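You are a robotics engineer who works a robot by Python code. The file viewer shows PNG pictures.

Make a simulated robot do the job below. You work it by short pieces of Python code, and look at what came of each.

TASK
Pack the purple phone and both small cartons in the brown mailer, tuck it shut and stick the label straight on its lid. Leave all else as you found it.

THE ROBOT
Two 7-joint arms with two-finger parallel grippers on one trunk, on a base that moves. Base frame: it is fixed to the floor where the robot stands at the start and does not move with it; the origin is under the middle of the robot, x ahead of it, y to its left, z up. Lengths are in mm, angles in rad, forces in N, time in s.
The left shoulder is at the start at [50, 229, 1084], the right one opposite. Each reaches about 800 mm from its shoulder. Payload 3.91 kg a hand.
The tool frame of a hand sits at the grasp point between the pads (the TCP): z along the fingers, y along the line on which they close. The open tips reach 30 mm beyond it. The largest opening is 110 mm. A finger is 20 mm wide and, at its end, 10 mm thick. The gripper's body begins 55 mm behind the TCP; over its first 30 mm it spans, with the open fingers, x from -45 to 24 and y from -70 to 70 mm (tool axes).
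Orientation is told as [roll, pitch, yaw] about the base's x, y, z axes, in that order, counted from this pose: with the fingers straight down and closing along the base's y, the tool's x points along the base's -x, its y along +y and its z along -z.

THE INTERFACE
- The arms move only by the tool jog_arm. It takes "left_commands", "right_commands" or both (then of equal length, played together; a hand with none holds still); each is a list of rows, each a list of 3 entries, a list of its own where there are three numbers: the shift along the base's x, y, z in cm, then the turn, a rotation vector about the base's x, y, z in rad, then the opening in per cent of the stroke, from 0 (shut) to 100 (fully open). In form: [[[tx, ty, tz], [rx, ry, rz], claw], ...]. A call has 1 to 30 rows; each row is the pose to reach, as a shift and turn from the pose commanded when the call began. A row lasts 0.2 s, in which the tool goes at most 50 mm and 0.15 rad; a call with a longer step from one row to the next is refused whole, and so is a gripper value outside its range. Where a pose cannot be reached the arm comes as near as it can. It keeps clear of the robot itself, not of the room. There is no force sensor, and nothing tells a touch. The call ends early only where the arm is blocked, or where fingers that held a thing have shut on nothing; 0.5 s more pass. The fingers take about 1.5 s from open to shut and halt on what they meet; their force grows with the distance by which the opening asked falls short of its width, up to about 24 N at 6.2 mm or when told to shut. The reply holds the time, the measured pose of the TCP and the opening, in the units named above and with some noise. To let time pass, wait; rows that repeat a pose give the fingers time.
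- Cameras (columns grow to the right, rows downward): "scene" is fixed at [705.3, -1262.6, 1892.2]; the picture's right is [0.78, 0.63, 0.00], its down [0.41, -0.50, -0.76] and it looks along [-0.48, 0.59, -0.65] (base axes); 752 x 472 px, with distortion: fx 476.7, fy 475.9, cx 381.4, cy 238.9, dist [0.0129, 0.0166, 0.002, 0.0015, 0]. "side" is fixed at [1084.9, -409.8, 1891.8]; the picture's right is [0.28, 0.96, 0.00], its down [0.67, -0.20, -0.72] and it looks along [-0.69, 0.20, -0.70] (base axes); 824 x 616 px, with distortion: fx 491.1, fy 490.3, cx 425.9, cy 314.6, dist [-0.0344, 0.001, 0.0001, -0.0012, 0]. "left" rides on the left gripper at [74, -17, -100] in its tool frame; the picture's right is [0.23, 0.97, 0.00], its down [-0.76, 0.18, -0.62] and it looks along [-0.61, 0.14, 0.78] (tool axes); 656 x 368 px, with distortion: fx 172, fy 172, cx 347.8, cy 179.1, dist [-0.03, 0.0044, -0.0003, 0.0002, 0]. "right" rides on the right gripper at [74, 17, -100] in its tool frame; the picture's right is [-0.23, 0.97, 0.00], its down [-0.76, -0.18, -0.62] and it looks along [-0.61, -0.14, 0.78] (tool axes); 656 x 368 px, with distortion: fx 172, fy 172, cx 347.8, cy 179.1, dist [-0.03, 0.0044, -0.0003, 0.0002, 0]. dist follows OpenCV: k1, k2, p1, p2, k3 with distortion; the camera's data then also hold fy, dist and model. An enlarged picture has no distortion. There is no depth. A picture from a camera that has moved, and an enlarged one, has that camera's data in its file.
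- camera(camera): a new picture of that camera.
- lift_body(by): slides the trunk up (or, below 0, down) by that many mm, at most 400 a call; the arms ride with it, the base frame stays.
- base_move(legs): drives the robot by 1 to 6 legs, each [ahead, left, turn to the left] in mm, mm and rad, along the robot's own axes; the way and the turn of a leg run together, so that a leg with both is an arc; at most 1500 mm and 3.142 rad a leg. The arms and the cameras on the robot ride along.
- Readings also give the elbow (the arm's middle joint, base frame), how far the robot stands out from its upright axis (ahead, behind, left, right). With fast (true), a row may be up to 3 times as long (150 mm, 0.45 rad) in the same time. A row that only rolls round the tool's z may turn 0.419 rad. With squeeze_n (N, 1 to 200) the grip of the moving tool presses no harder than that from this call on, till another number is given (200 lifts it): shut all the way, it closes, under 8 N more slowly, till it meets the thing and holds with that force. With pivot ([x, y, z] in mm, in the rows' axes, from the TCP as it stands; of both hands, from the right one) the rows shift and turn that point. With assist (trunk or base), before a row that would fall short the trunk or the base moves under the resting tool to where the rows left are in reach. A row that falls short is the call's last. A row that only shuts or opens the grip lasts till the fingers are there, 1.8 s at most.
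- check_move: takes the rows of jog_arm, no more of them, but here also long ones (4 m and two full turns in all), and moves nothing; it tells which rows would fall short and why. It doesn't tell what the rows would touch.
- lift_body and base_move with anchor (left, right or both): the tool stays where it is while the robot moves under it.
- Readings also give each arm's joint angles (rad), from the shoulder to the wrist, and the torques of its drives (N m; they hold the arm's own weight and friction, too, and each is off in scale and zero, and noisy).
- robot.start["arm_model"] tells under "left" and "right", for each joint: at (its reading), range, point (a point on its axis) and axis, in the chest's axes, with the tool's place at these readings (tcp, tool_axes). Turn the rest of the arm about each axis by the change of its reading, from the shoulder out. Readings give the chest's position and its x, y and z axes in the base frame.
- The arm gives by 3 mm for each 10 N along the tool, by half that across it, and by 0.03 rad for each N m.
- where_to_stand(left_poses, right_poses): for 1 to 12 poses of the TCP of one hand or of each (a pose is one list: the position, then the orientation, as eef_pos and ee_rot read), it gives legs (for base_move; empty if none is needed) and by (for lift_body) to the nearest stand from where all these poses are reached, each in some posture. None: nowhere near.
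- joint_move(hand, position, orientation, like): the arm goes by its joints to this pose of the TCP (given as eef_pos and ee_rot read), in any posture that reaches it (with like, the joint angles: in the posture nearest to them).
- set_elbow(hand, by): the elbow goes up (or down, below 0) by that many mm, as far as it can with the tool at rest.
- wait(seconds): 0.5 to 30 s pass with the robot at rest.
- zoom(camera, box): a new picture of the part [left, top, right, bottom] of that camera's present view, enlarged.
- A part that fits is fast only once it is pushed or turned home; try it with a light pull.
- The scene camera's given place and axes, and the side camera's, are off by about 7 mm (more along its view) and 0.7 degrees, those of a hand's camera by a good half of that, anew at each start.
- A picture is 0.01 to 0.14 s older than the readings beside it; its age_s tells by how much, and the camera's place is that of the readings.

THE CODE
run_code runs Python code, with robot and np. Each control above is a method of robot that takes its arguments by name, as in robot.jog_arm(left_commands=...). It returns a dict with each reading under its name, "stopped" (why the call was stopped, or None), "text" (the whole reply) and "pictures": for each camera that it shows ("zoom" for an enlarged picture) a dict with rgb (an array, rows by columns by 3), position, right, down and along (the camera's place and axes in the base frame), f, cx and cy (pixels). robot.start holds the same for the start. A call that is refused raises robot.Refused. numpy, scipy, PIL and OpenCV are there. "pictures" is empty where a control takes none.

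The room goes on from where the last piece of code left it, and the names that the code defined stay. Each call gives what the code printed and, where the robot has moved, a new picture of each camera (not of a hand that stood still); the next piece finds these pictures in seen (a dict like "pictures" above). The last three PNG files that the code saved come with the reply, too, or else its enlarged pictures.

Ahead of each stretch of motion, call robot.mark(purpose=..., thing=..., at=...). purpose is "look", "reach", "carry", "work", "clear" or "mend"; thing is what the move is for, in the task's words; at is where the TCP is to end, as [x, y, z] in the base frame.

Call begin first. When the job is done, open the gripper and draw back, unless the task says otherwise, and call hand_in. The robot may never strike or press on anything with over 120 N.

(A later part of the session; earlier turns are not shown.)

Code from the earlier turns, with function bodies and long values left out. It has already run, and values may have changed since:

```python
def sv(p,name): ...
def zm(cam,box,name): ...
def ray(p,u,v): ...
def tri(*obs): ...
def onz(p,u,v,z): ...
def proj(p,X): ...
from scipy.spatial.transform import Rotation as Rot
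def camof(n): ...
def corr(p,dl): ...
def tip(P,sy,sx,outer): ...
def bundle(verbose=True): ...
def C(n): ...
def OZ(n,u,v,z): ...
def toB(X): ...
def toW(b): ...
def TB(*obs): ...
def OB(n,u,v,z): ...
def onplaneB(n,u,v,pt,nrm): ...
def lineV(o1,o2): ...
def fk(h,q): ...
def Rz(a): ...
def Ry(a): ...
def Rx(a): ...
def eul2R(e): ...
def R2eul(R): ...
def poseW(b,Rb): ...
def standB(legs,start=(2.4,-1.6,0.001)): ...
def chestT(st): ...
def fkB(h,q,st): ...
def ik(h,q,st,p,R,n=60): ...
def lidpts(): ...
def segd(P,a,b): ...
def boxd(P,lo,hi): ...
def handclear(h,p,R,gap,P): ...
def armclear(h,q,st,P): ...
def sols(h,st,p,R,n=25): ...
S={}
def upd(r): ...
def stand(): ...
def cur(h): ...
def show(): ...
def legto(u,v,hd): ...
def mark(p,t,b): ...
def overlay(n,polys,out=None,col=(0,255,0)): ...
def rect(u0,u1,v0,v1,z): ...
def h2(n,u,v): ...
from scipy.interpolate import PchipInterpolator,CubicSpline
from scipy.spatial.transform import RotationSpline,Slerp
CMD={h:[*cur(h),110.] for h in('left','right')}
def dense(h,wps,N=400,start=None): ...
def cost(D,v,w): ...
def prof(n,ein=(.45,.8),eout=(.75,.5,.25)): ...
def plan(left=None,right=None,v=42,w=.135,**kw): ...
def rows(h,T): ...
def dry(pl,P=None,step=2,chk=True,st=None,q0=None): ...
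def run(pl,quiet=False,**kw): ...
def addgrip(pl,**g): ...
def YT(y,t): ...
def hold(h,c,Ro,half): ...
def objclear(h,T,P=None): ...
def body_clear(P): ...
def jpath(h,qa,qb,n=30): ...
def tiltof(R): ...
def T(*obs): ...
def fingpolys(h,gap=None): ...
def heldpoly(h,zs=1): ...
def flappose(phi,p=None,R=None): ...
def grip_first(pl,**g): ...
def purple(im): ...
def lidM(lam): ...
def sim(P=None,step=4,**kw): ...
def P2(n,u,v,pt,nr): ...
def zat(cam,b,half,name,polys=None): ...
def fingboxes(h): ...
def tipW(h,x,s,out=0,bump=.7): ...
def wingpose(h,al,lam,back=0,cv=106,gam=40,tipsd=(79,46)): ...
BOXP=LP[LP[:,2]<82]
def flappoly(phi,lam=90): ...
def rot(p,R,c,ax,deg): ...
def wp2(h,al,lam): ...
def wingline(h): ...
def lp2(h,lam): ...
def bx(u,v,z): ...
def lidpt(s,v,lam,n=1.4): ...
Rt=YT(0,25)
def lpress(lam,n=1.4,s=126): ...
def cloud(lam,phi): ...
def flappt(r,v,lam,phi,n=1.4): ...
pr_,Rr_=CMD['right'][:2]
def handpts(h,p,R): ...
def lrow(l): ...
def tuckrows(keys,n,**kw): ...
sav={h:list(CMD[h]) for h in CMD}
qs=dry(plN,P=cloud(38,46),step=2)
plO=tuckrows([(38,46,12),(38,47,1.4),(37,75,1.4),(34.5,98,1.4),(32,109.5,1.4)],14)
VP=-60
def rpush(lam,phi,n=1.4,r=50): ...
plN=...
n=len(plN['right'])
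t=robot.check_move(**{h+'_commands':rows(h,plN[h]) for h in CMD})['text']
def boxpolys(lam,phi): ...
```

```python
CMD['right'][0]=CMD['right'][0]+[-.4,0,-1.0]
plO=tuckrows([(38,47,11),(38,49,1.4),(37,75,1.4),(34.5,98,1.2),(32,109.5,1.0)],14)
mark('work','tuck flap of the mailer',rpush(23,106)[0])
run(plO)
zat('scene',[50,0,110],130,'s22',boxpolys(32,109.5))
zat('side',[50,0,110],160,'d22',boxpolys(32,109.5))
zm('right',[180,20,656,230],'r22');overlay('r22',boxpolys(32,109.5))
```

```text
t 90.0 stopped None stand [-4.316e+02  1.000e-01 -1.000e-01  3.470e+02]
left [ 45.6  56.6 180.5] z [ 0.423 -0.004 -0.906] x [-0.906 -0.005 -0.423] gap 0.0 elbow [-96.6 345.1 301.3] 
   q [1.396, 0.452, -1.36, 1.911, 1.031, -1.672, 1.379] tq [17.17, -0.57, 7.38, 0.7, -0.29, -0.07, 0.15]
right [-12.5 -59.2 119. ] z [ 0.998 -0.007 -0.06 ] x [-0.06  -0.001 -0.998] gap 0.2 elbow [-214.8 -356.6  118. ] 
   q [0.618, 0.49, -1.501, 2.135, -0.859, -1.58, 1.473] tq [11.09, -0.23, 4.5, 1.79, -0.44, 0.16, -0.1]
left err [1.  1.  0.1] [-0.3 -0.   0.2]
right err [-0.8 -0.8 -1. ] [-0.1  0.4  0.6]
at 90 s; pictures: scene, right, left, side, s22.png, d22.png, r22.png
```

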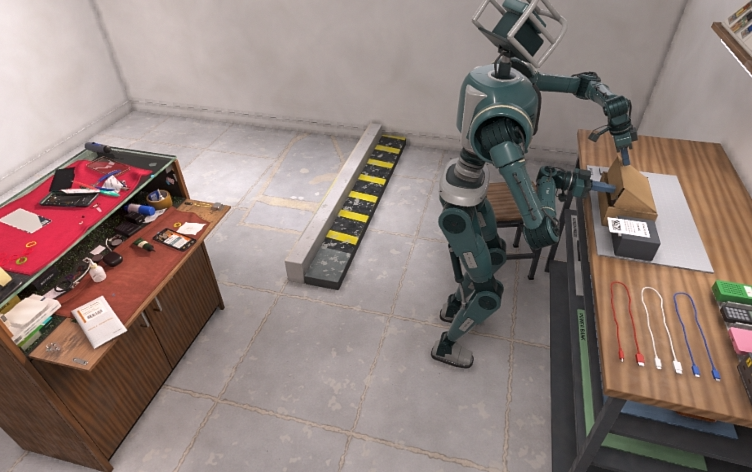

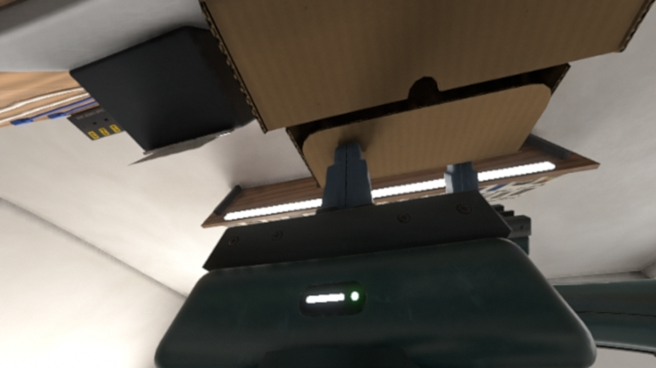

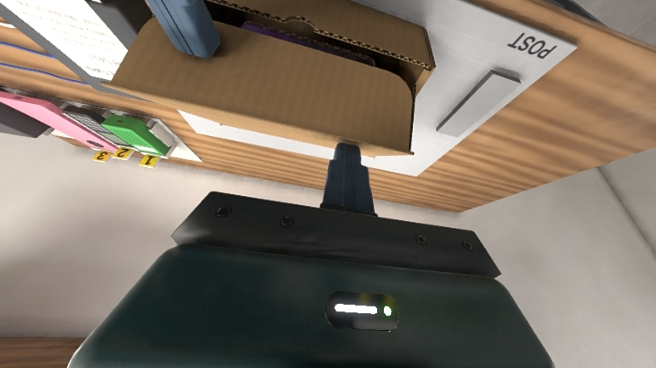

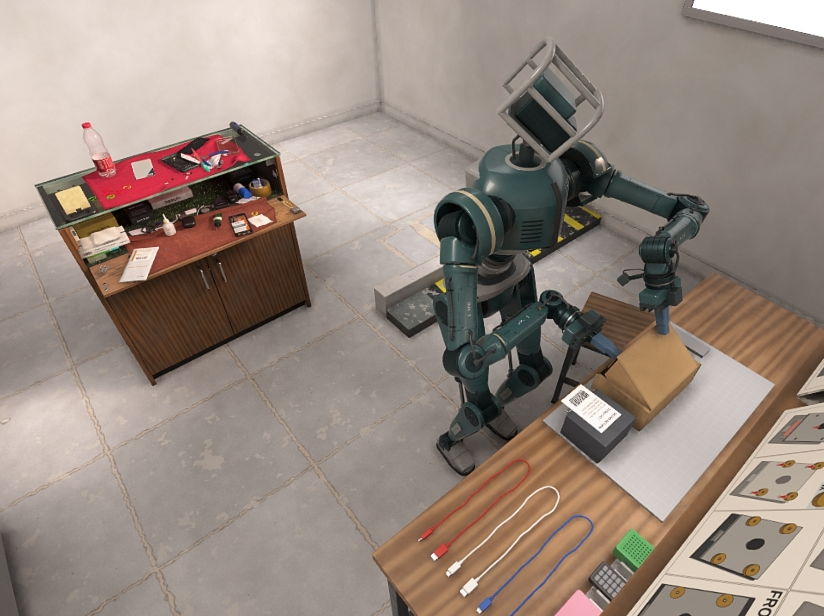

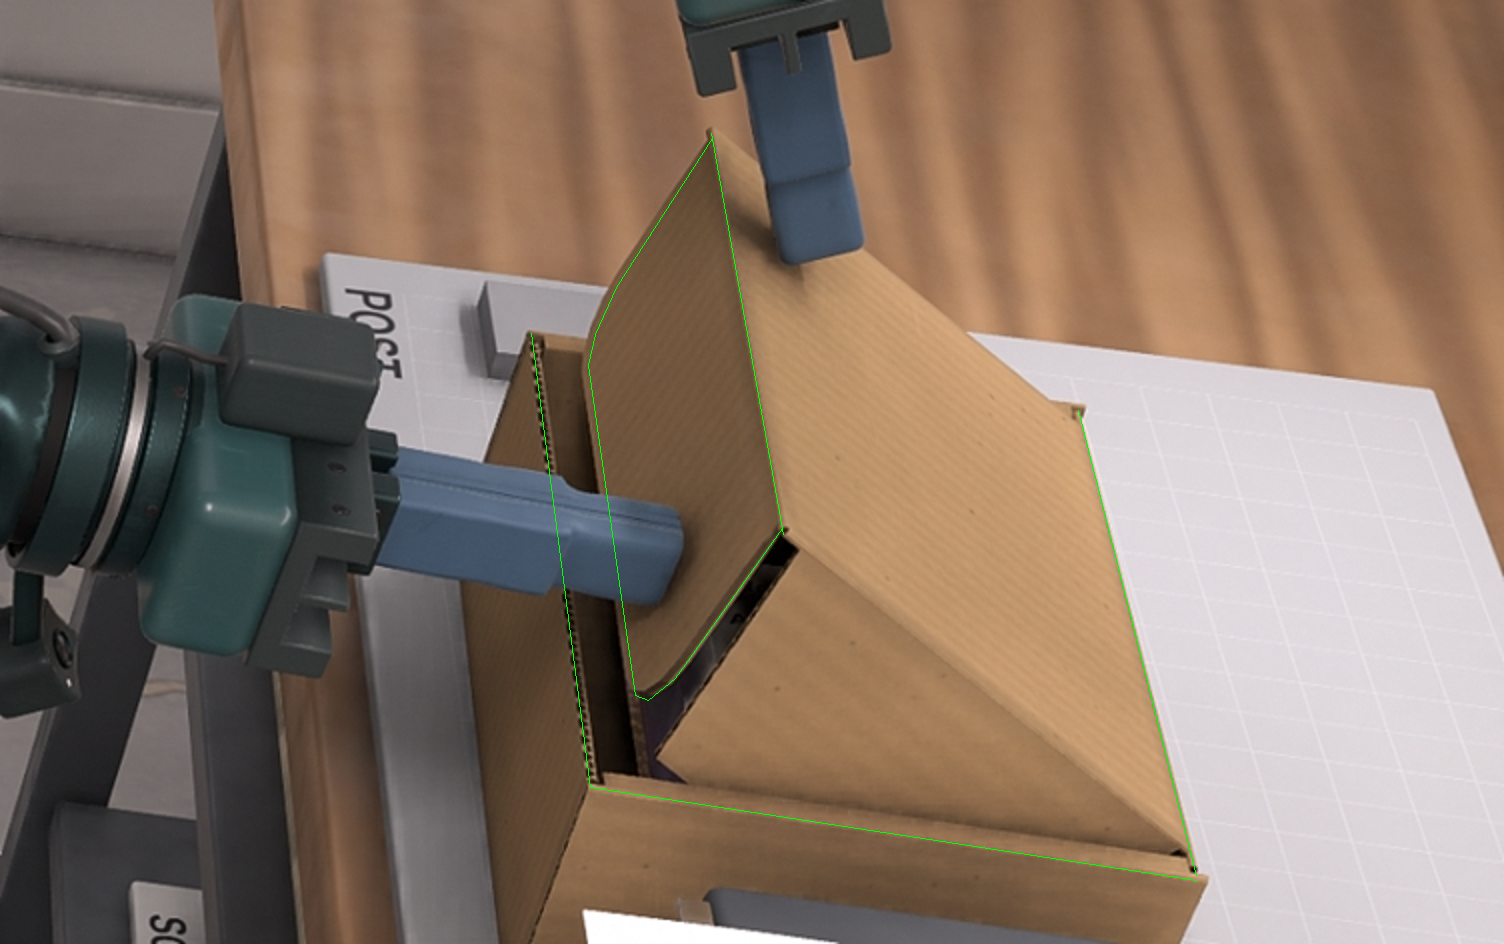

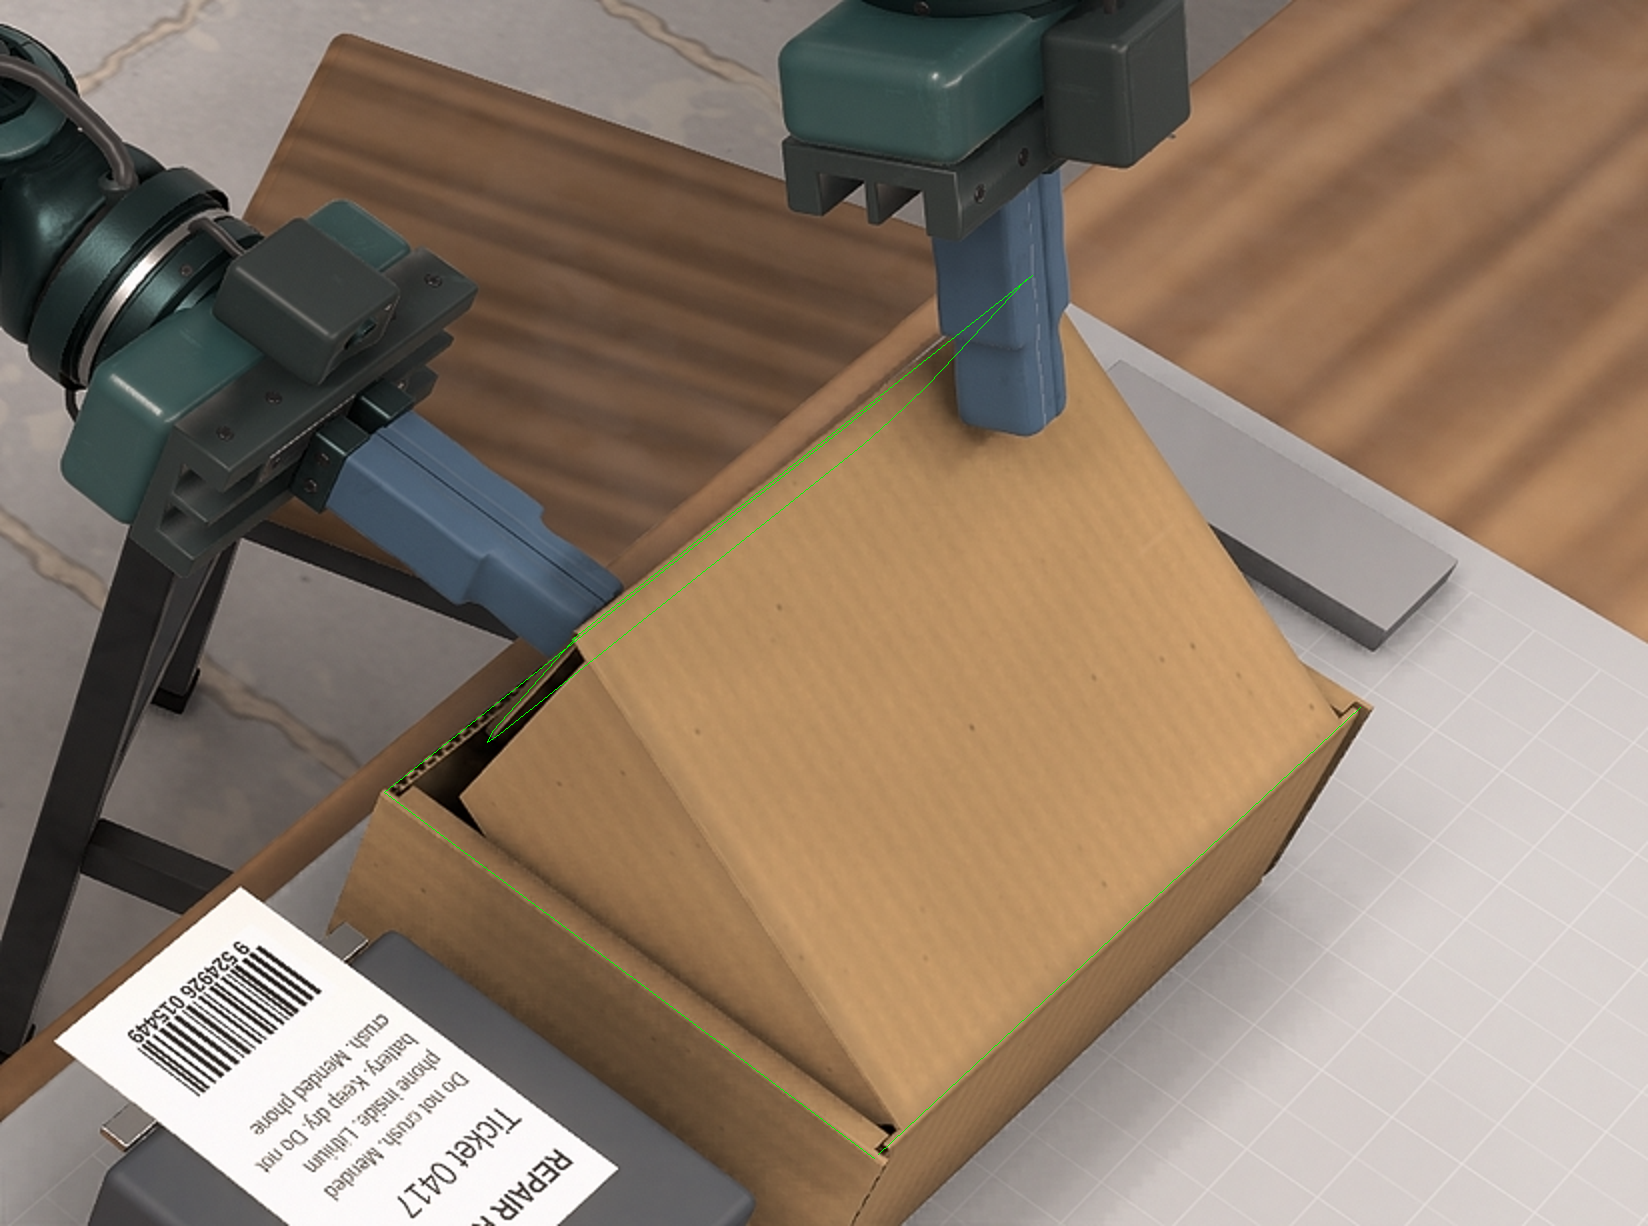

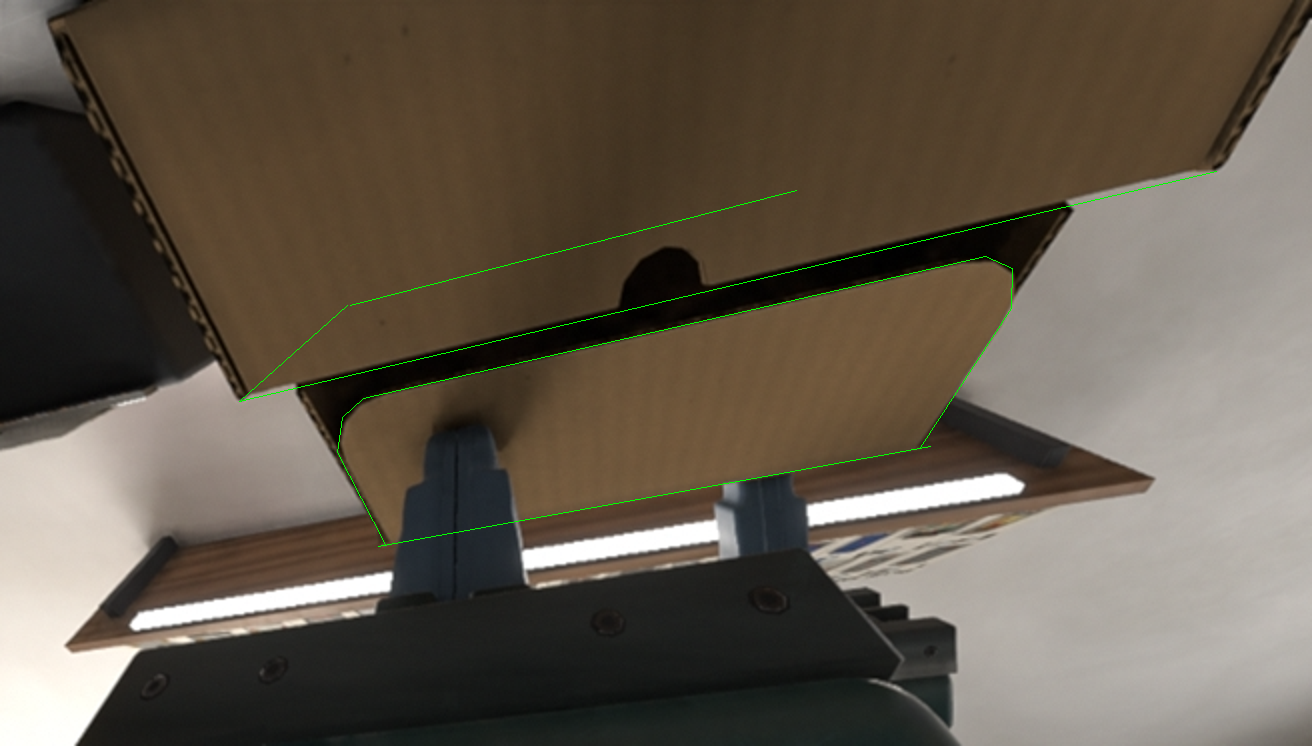

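```python
plO=tuckrows([(32,109.5,1.0),(27,109.5,1.0),(22.5,106.5,1.0)],5,ein=(.6,),eout=(.6,))
mark('work','tuck flap of the mailer',rpush(22.5,106.5,1.0)[0])
run(plO)
zat('scene',[50,0,100],130,'s23',boxpolys(22.5,106.5)[:3])
zm('left',[100,0,480,200],'l23')
```

```text
t 91.4 stopped None stand [-4.315e+02  0.000e+00 -1.000e-01  3.469e+02]
left [ 36.1  55.7 162.8] z [ 0.423 -0.004 -0.906] x [-0.906 -0.005 -0.423] gap 0.0 elbow [-96.5 350.7 289.9] 
   q [1.361, 0.459, -1.384, 1.943, 0.991, -1.66, 1.408] tq [16.51, 0.09, 6.83, 0.95, -0.18, -0.07, 0.15]
right [-17.3 -57.9  96.9] z [ 0.999 -0.011 -0.05 ] x [-0.05   0.002 -0.999] gap 0.2 elbow [-219.7 -358.5  111.7] 
   q [0.593, 0.489, -1.541, 2.082, -0.913, -1.573, 1.539] tq [10.9, -1.33, 4.98, 2.74, -0.8, 0.11, -0.1]
left err [ 1.3 -0.1  0.8] [-0.3 -0.   0.2]
right err [-0.2  0.4 -0.8] [ 0.1 -0.1  0.4]
at 91 s; pictures: scene, right, left, side, s23.png, l23.png
```

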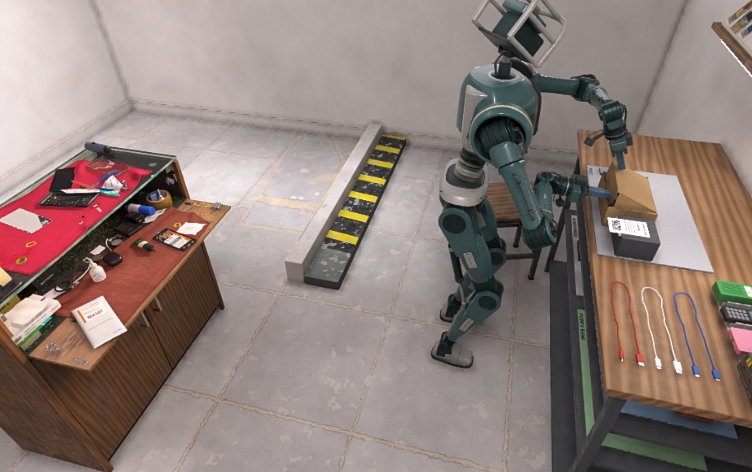

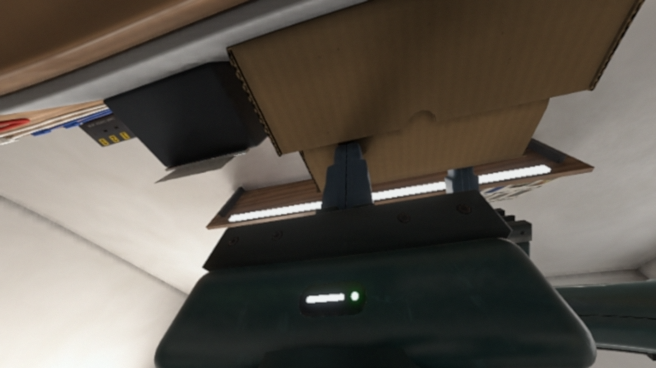

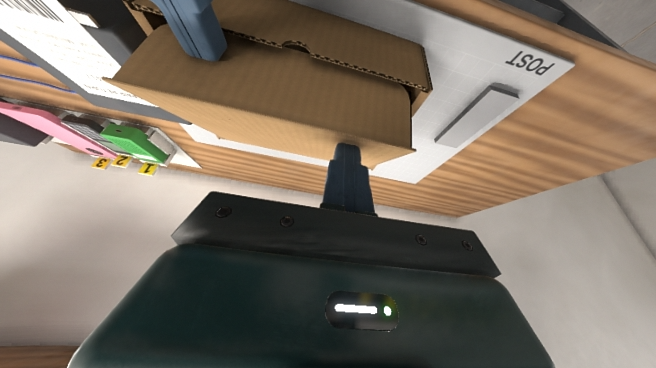

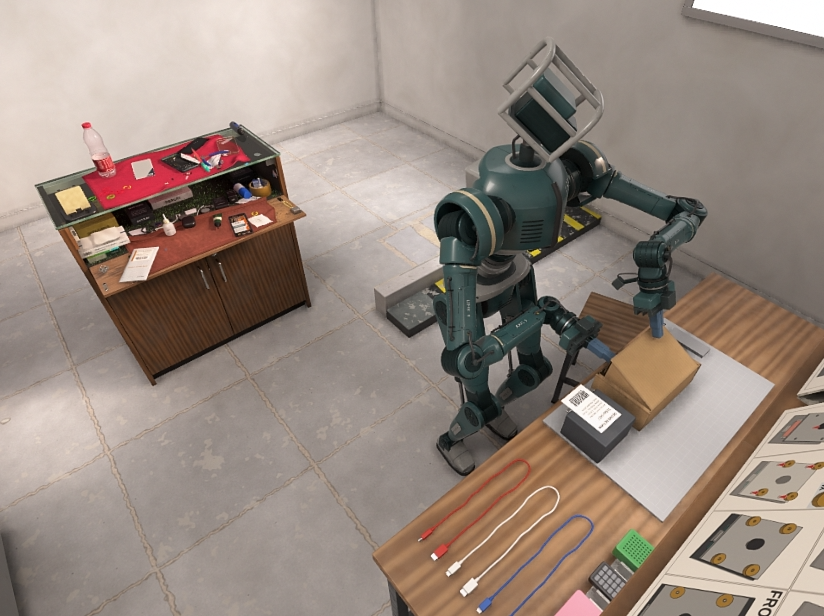

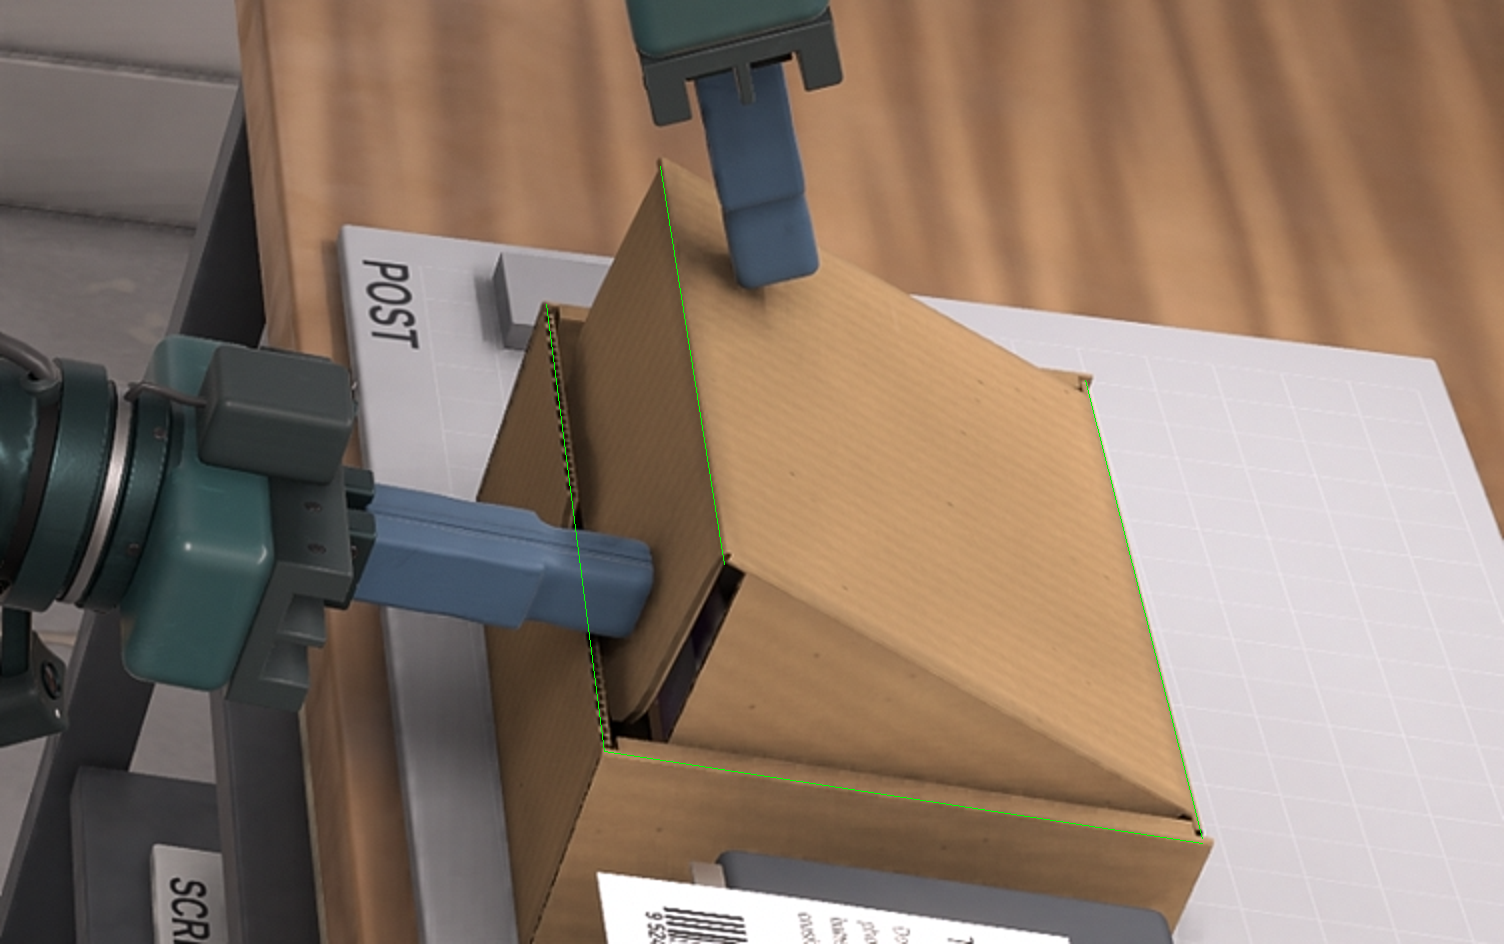

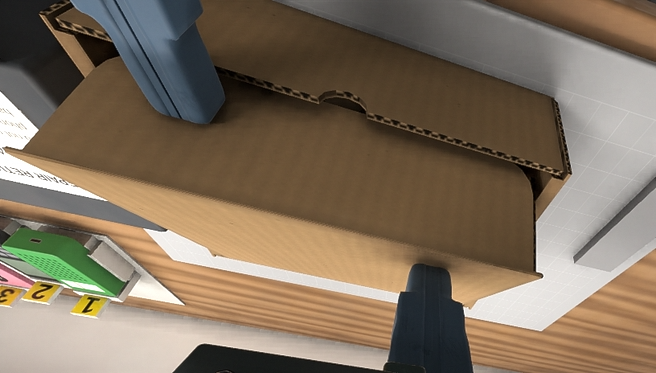

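```python
RL=Rz(.25)@np.array([[0,-1,0],[0,0,-1],[1,0,0.]]).T;print(np.linalg.det(RL))
pL=np.array([-13,-206.3,77.6])
pr_,Rr_=CMD['right'][:2];Rm=Slerp([0,1],Rot.from_matrix([Rr_,RL]))
plQ=plan(right=[(pr_+[-24,-4,0],Rm(.02).as_matrix(),0),([-46,-135,88],Rm(.5).as_matrix(),18),(pL+[-32,0,0],RL,24)])
n=len(plQ['right']);f=np.r_[0,0,np.cumsum(prof(n-2,eout=(.8,.6,.4,.25,.12)))];f/=f[-1]
plQ['left']=[[lpress(22.5-x*23.2,2.0-x*1.2),Rt,0] for x in f]
dry(plQ,P=BOXP+[4,0,0],step=4);
```

```text
1.0
right 15 rows
  3 [-45 -95  94] q [ 0.61  0.61 -1.65  2.18 -0.96 -1.64  1.25] e0 el [-230 -391  129] arm 201 {'body': 99, 'wrist': 122, 'cam': 142, 'fing': 20}
  7 [ -46 -144   87] q [ 0.69  0.78 -1.76  2.22 -0.98 -1.62  0.89] e0 el [-235 -432  164] arm 203 {'body': 99, 'wrist': 123, 'cam': 152, 'fing': 20}
  11 [ -46 -190   80] q [ 0.77  0.93 -1.87  2.22 -1.01 -1.57  0.54] e0 el [-246 -466  199] arm 212 {'body': 107, 'wrist': 136, 'cam': 173, 'fing': 62}
  14 [ -45 -206   78] q [ 0.8   0.98 -1.91  2.22 -1.03 -1.55  0.4 ] e0 el [-252 -476  211] arm 217 {'body': 112, 'wrist': 143, 'cam': 183, 'fing': 82}
left 15 rows
  3 [ 32  56 156] q [ 1.35  0.46 -1.39  1.95  0.98 -1.65  1.41] e0 el [-101  349  288] arm 208 {'body': 111, 'wrist': 138, 'cam': 146, 'fing': 53}
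  7 [ 26  56 134] q [ 1.31  0.47 -1.43  1.96  0.93 -1.63  1.43] e0 el [-104  351  277] arm 192 {'body': 91, 'wrist': 117, 'cam': 132, 'fing': 33}
  11 [ 24  56 115] q [ 1.28  0.47 -1.45  1.96  0.89 -1.6   1.44] e0 el [-107  352  268] arm 177 {'body': 74, 'wrist': 99, 'cam': 117, 'fing': 22}
  14 [ 24  56 111] q [ 1.28  0.47 -1.46  1.96  0.88 -1.59  1.44] e0 el [-108  352  266] arm 174 {'body': 70, 'wrist': 95, 'cam': 113, 'fing': 20}
every row is in reach
at 91 s; pictures: scene, side
```

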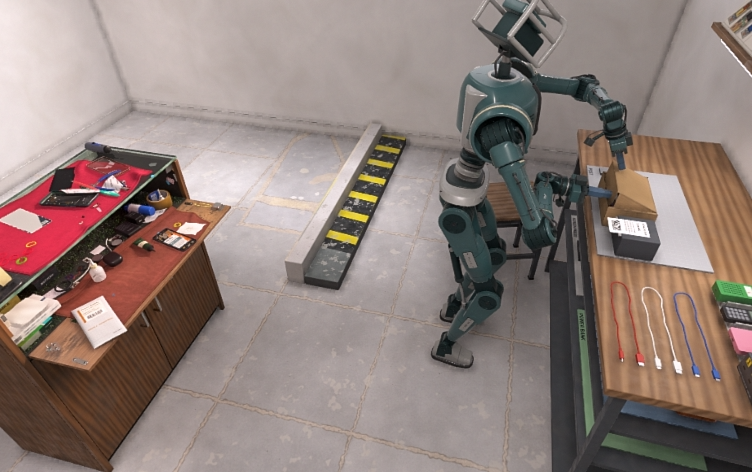

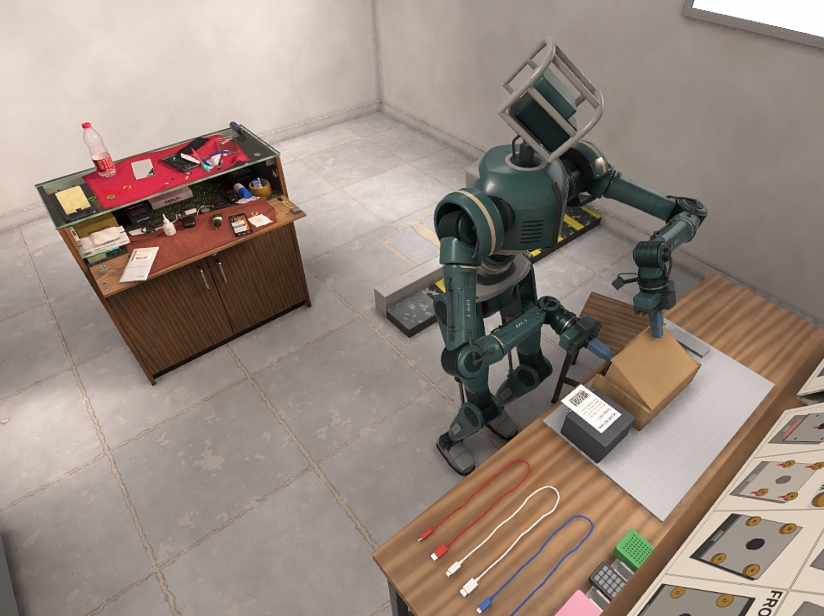

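```python
mark('work','lid of the mailer',plQ['left'][-1][0])
run(plQ)
zat('scene',[60,-60,80],150,'s24',boxpolys(0,90)[:3])
zat('side',[60,-60,80],170,'d24',boxpolys(0,90)[:3])
zm('left',[100,0,480,200],'l24')
```

```text
t 94.8 stopped None stand [-4.312e+02  1.000e-01 -1.000e-01  3.468e+02]
left [ 24.1  55.7 111.7] z [ 0.423 -0.001 -0.906] x [-0.906 -0.007 -0.423] gap 0.0 elbow [-105.5  352.2  265.1] 
   q [1.267, 0.469, -1.452, 1.962, 0.878, -1.6, 1.449] tq [15.17, -0.06, 6.28, 1.34, -0.09, 0.06, 0.12]
right [ -44.  -206.7   77.4] z [ 1.    -0.    -0.009] x [-0.    -1.    -0.002] gap 23.3 elbow [-251.8 -472.   211.8] 
   q [0.798, 0.981, -1.909, 2.222, -1.023, -1.546, 0.401] tq [8.56, 1.38, 4.26, 2.69, -1.13, -0.27, -0.06]
right err [ 1.  -0.4 -0.2] [ 0.1  0.5 -0.3]
left err [-0.2 -0.3  0.5] [-0.2 -0.   0.3]
at 95 s; pictures: scene, right, left, side, s24.png, d24.png, l24.png
```

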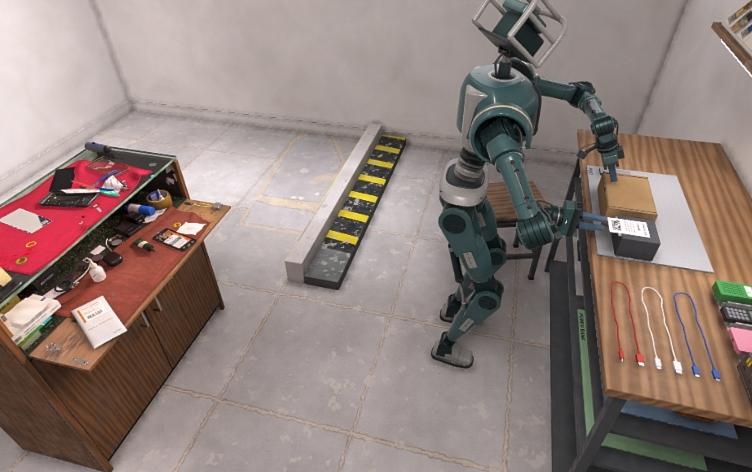

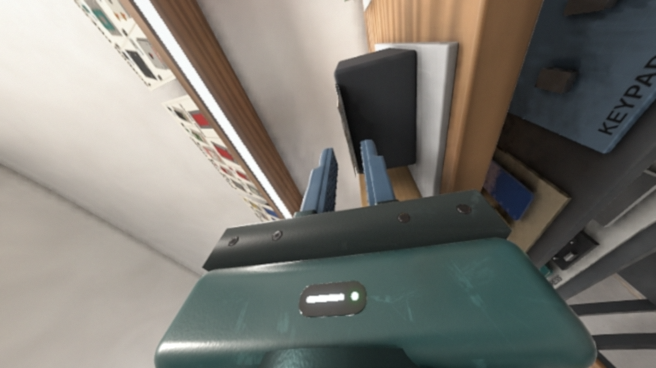

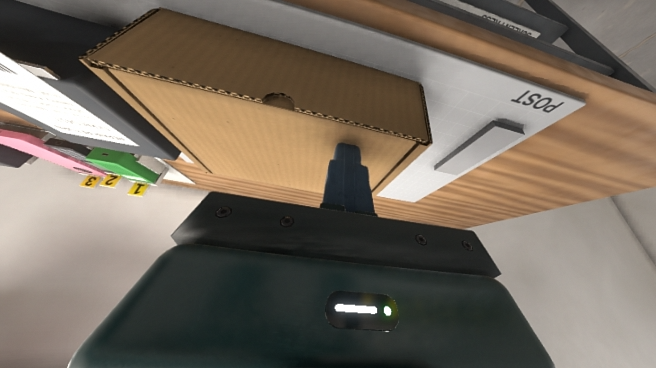

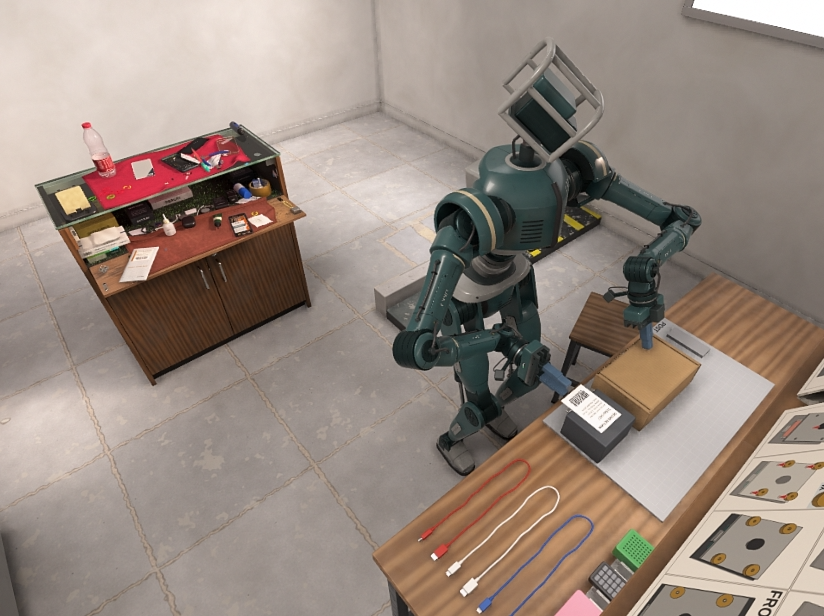

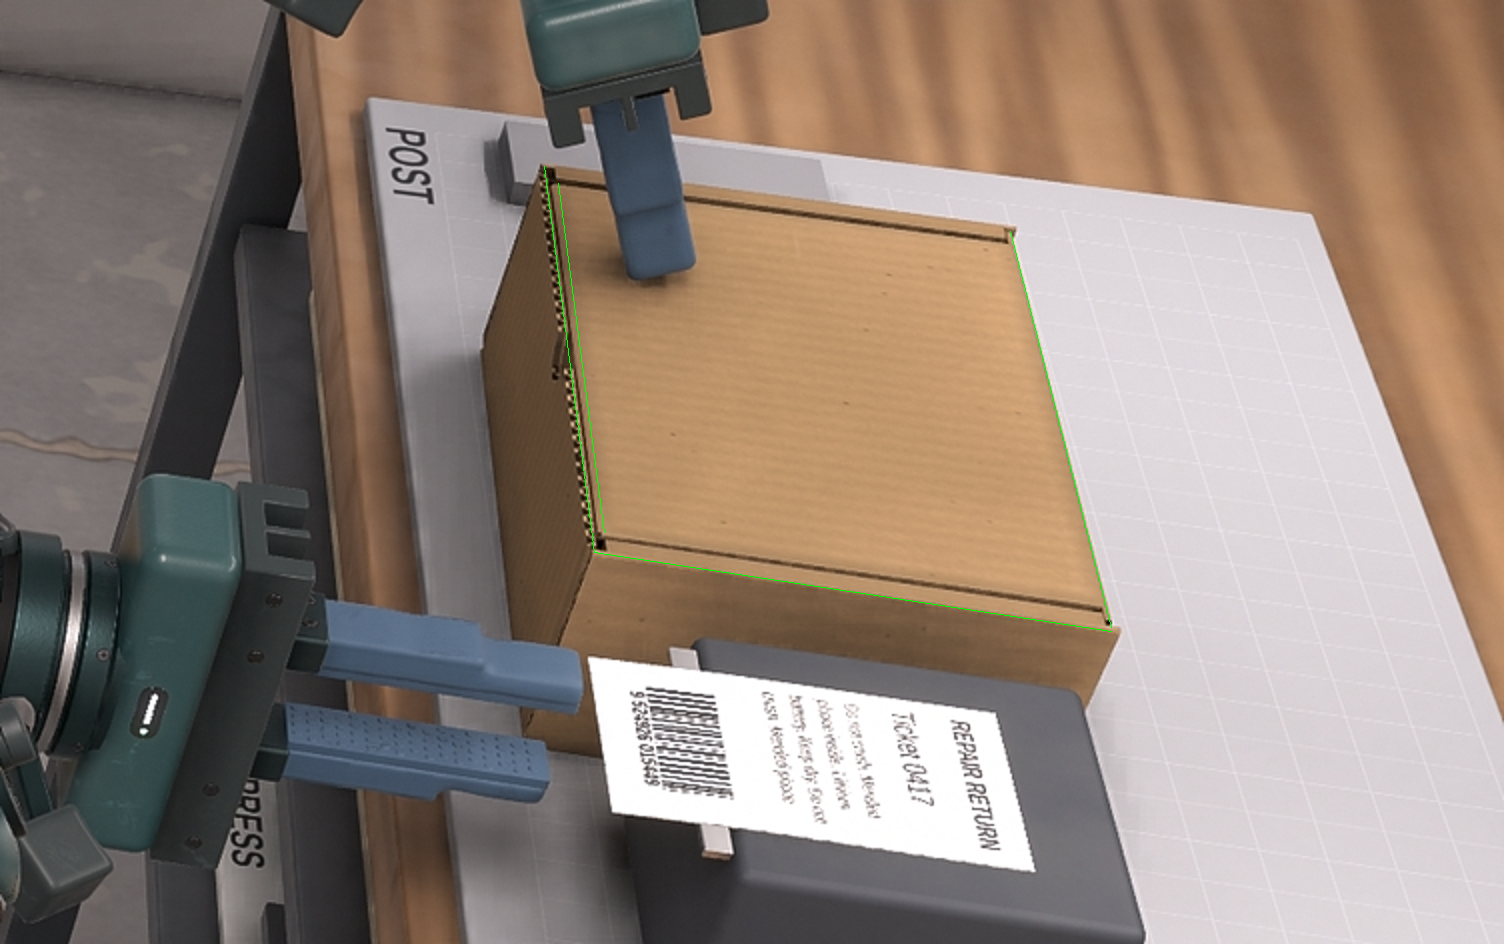

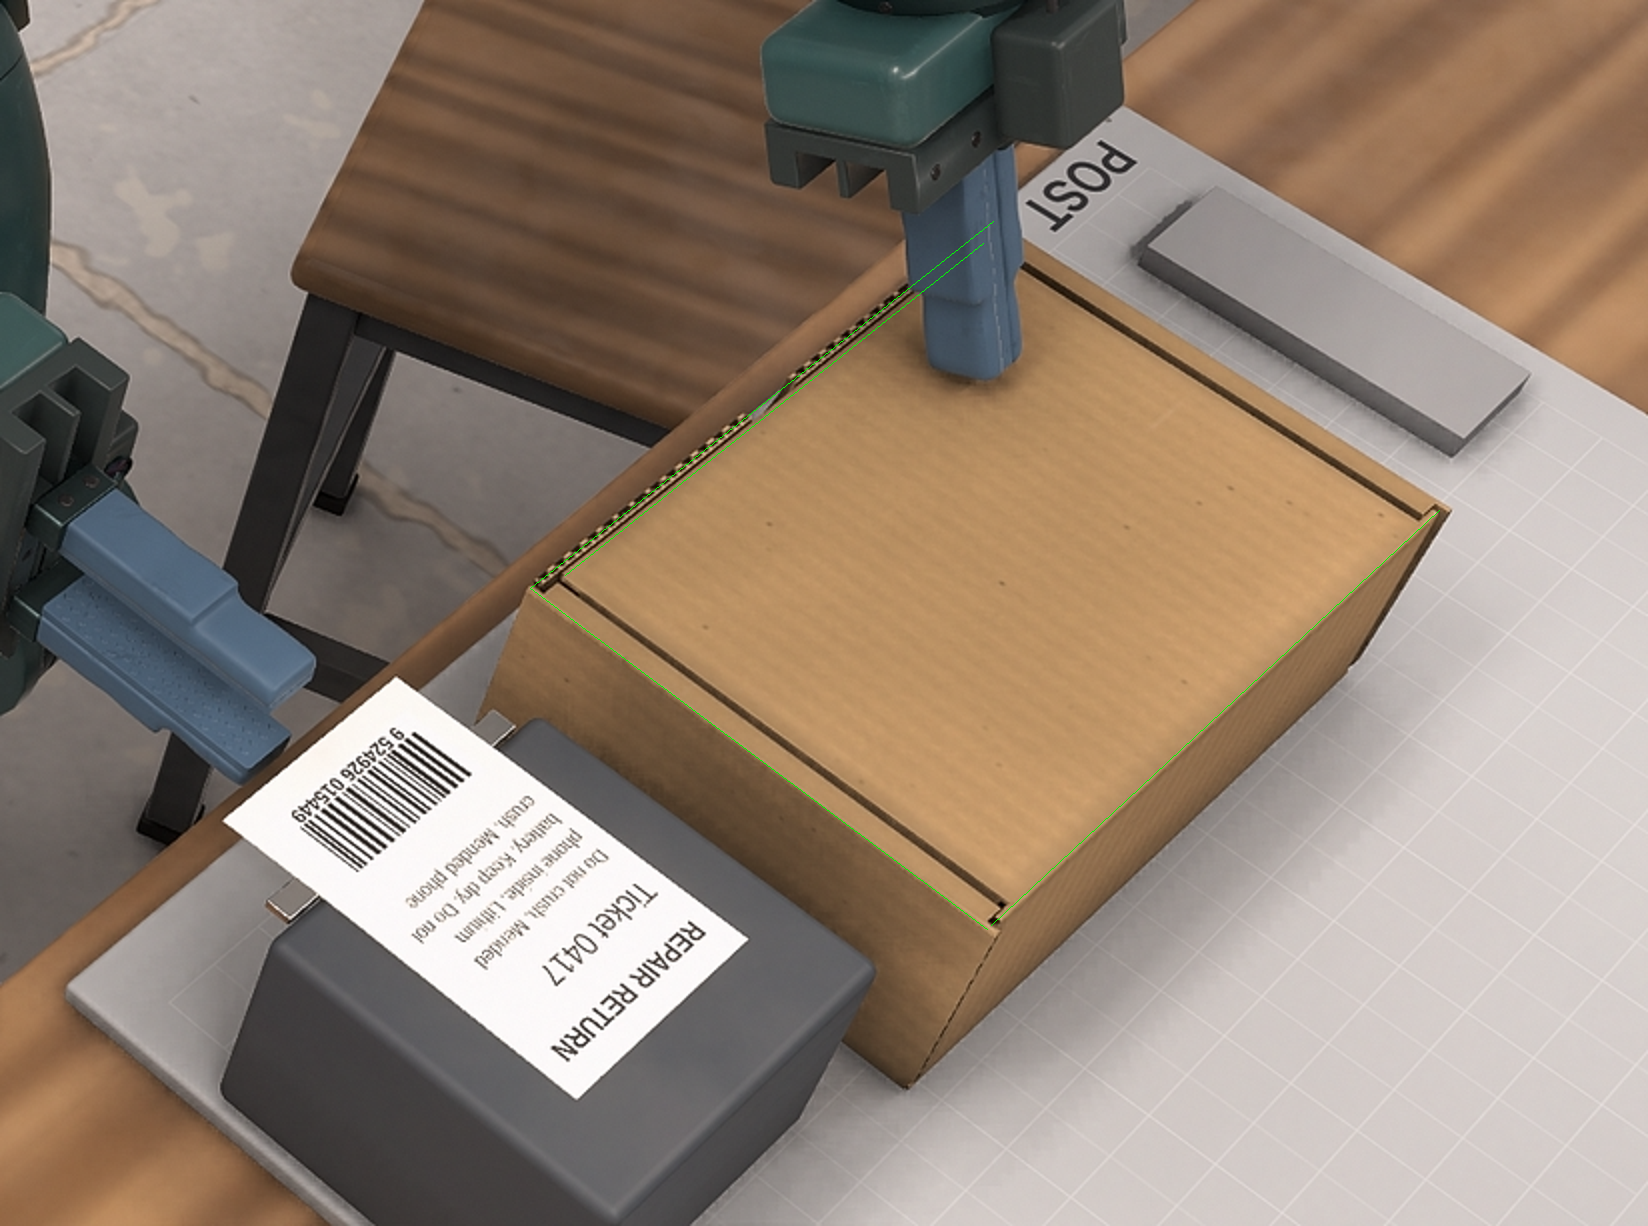

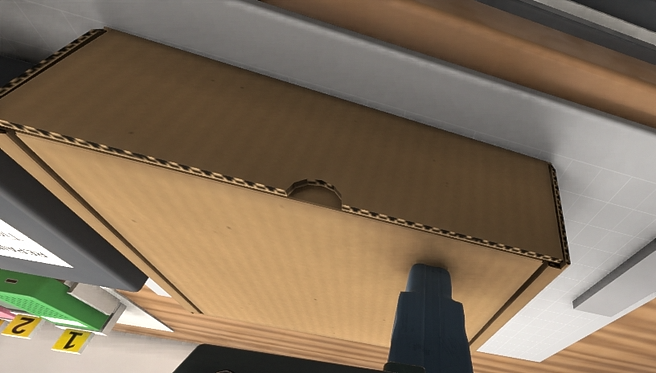

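```python
LAB=[[-2.2,-168.3,77.5],[-2.3,-244.4,77.4],[112,-243.9,77.7],[111.8,-167.8,77.8],[-2.2,-168.3,77.5]]
zm('right',[270,50,450,200],'r25');overlay('r25',[LAB]+fingboxes('right'))
CMD['right']=[*cur('right'),24]
pl_=CMD['left'][0]
pl=plan(left=[(pl_+[0,0,7],Rt,0),(pl_+[8,2,18],Rt,0)],right=[(pL,RL,16)],v=12,ein=(.4,.8),eout=(.6,.3))
mark('reach','label',pL)
run(pl)
zat('scene',[60,-60,80],150,'s26',boxpolys(0,90)[:3])
zm('right',[260,20,460,200],'r26');overlay('r26',[LAB]+fingboxes('right'))
```

```text
t 96.2 stopped None stand [-4.302e+02  2.000e-01 -1.000e-01  3.469e+02]
left [ 33.8  58.6 128.4] z [ 0.421 -0.003 -0.907] x [-0.907 -0.007 -0.421] gap 0.0 elbow [-105.7  352.4  272. ] 
   q [1.293, 0.473, -1.421, 1.946, 0.916, -1.614, 1.415] tq [17.44, -1.15, 7.19, 1.27, -0.32, -0.06, 0.16]
right [ -12.7 -205.5   77.3] z [ 1.     0.009 -0.007] x [ 0.009 -1.    -0.003] gap 16.4 elbow [-240.6 -474.2  211.4] 
   q [0.836, 0.967, -1.862, 2.164, -0.96, -1.47, 0.419] tq [10.89, 1.42, 4.99, 2.28, -1.13, -0.21, -0.14]
left err [ 1.5  0.6 -0.8] [-0.3  0.1  0.3]
right err [ 0.3  0.8 -0.3] [0.2 0.4 0.3]
at 96 s; pictures: scene, right, left, side, r25.png, s26.png, r26.png
```

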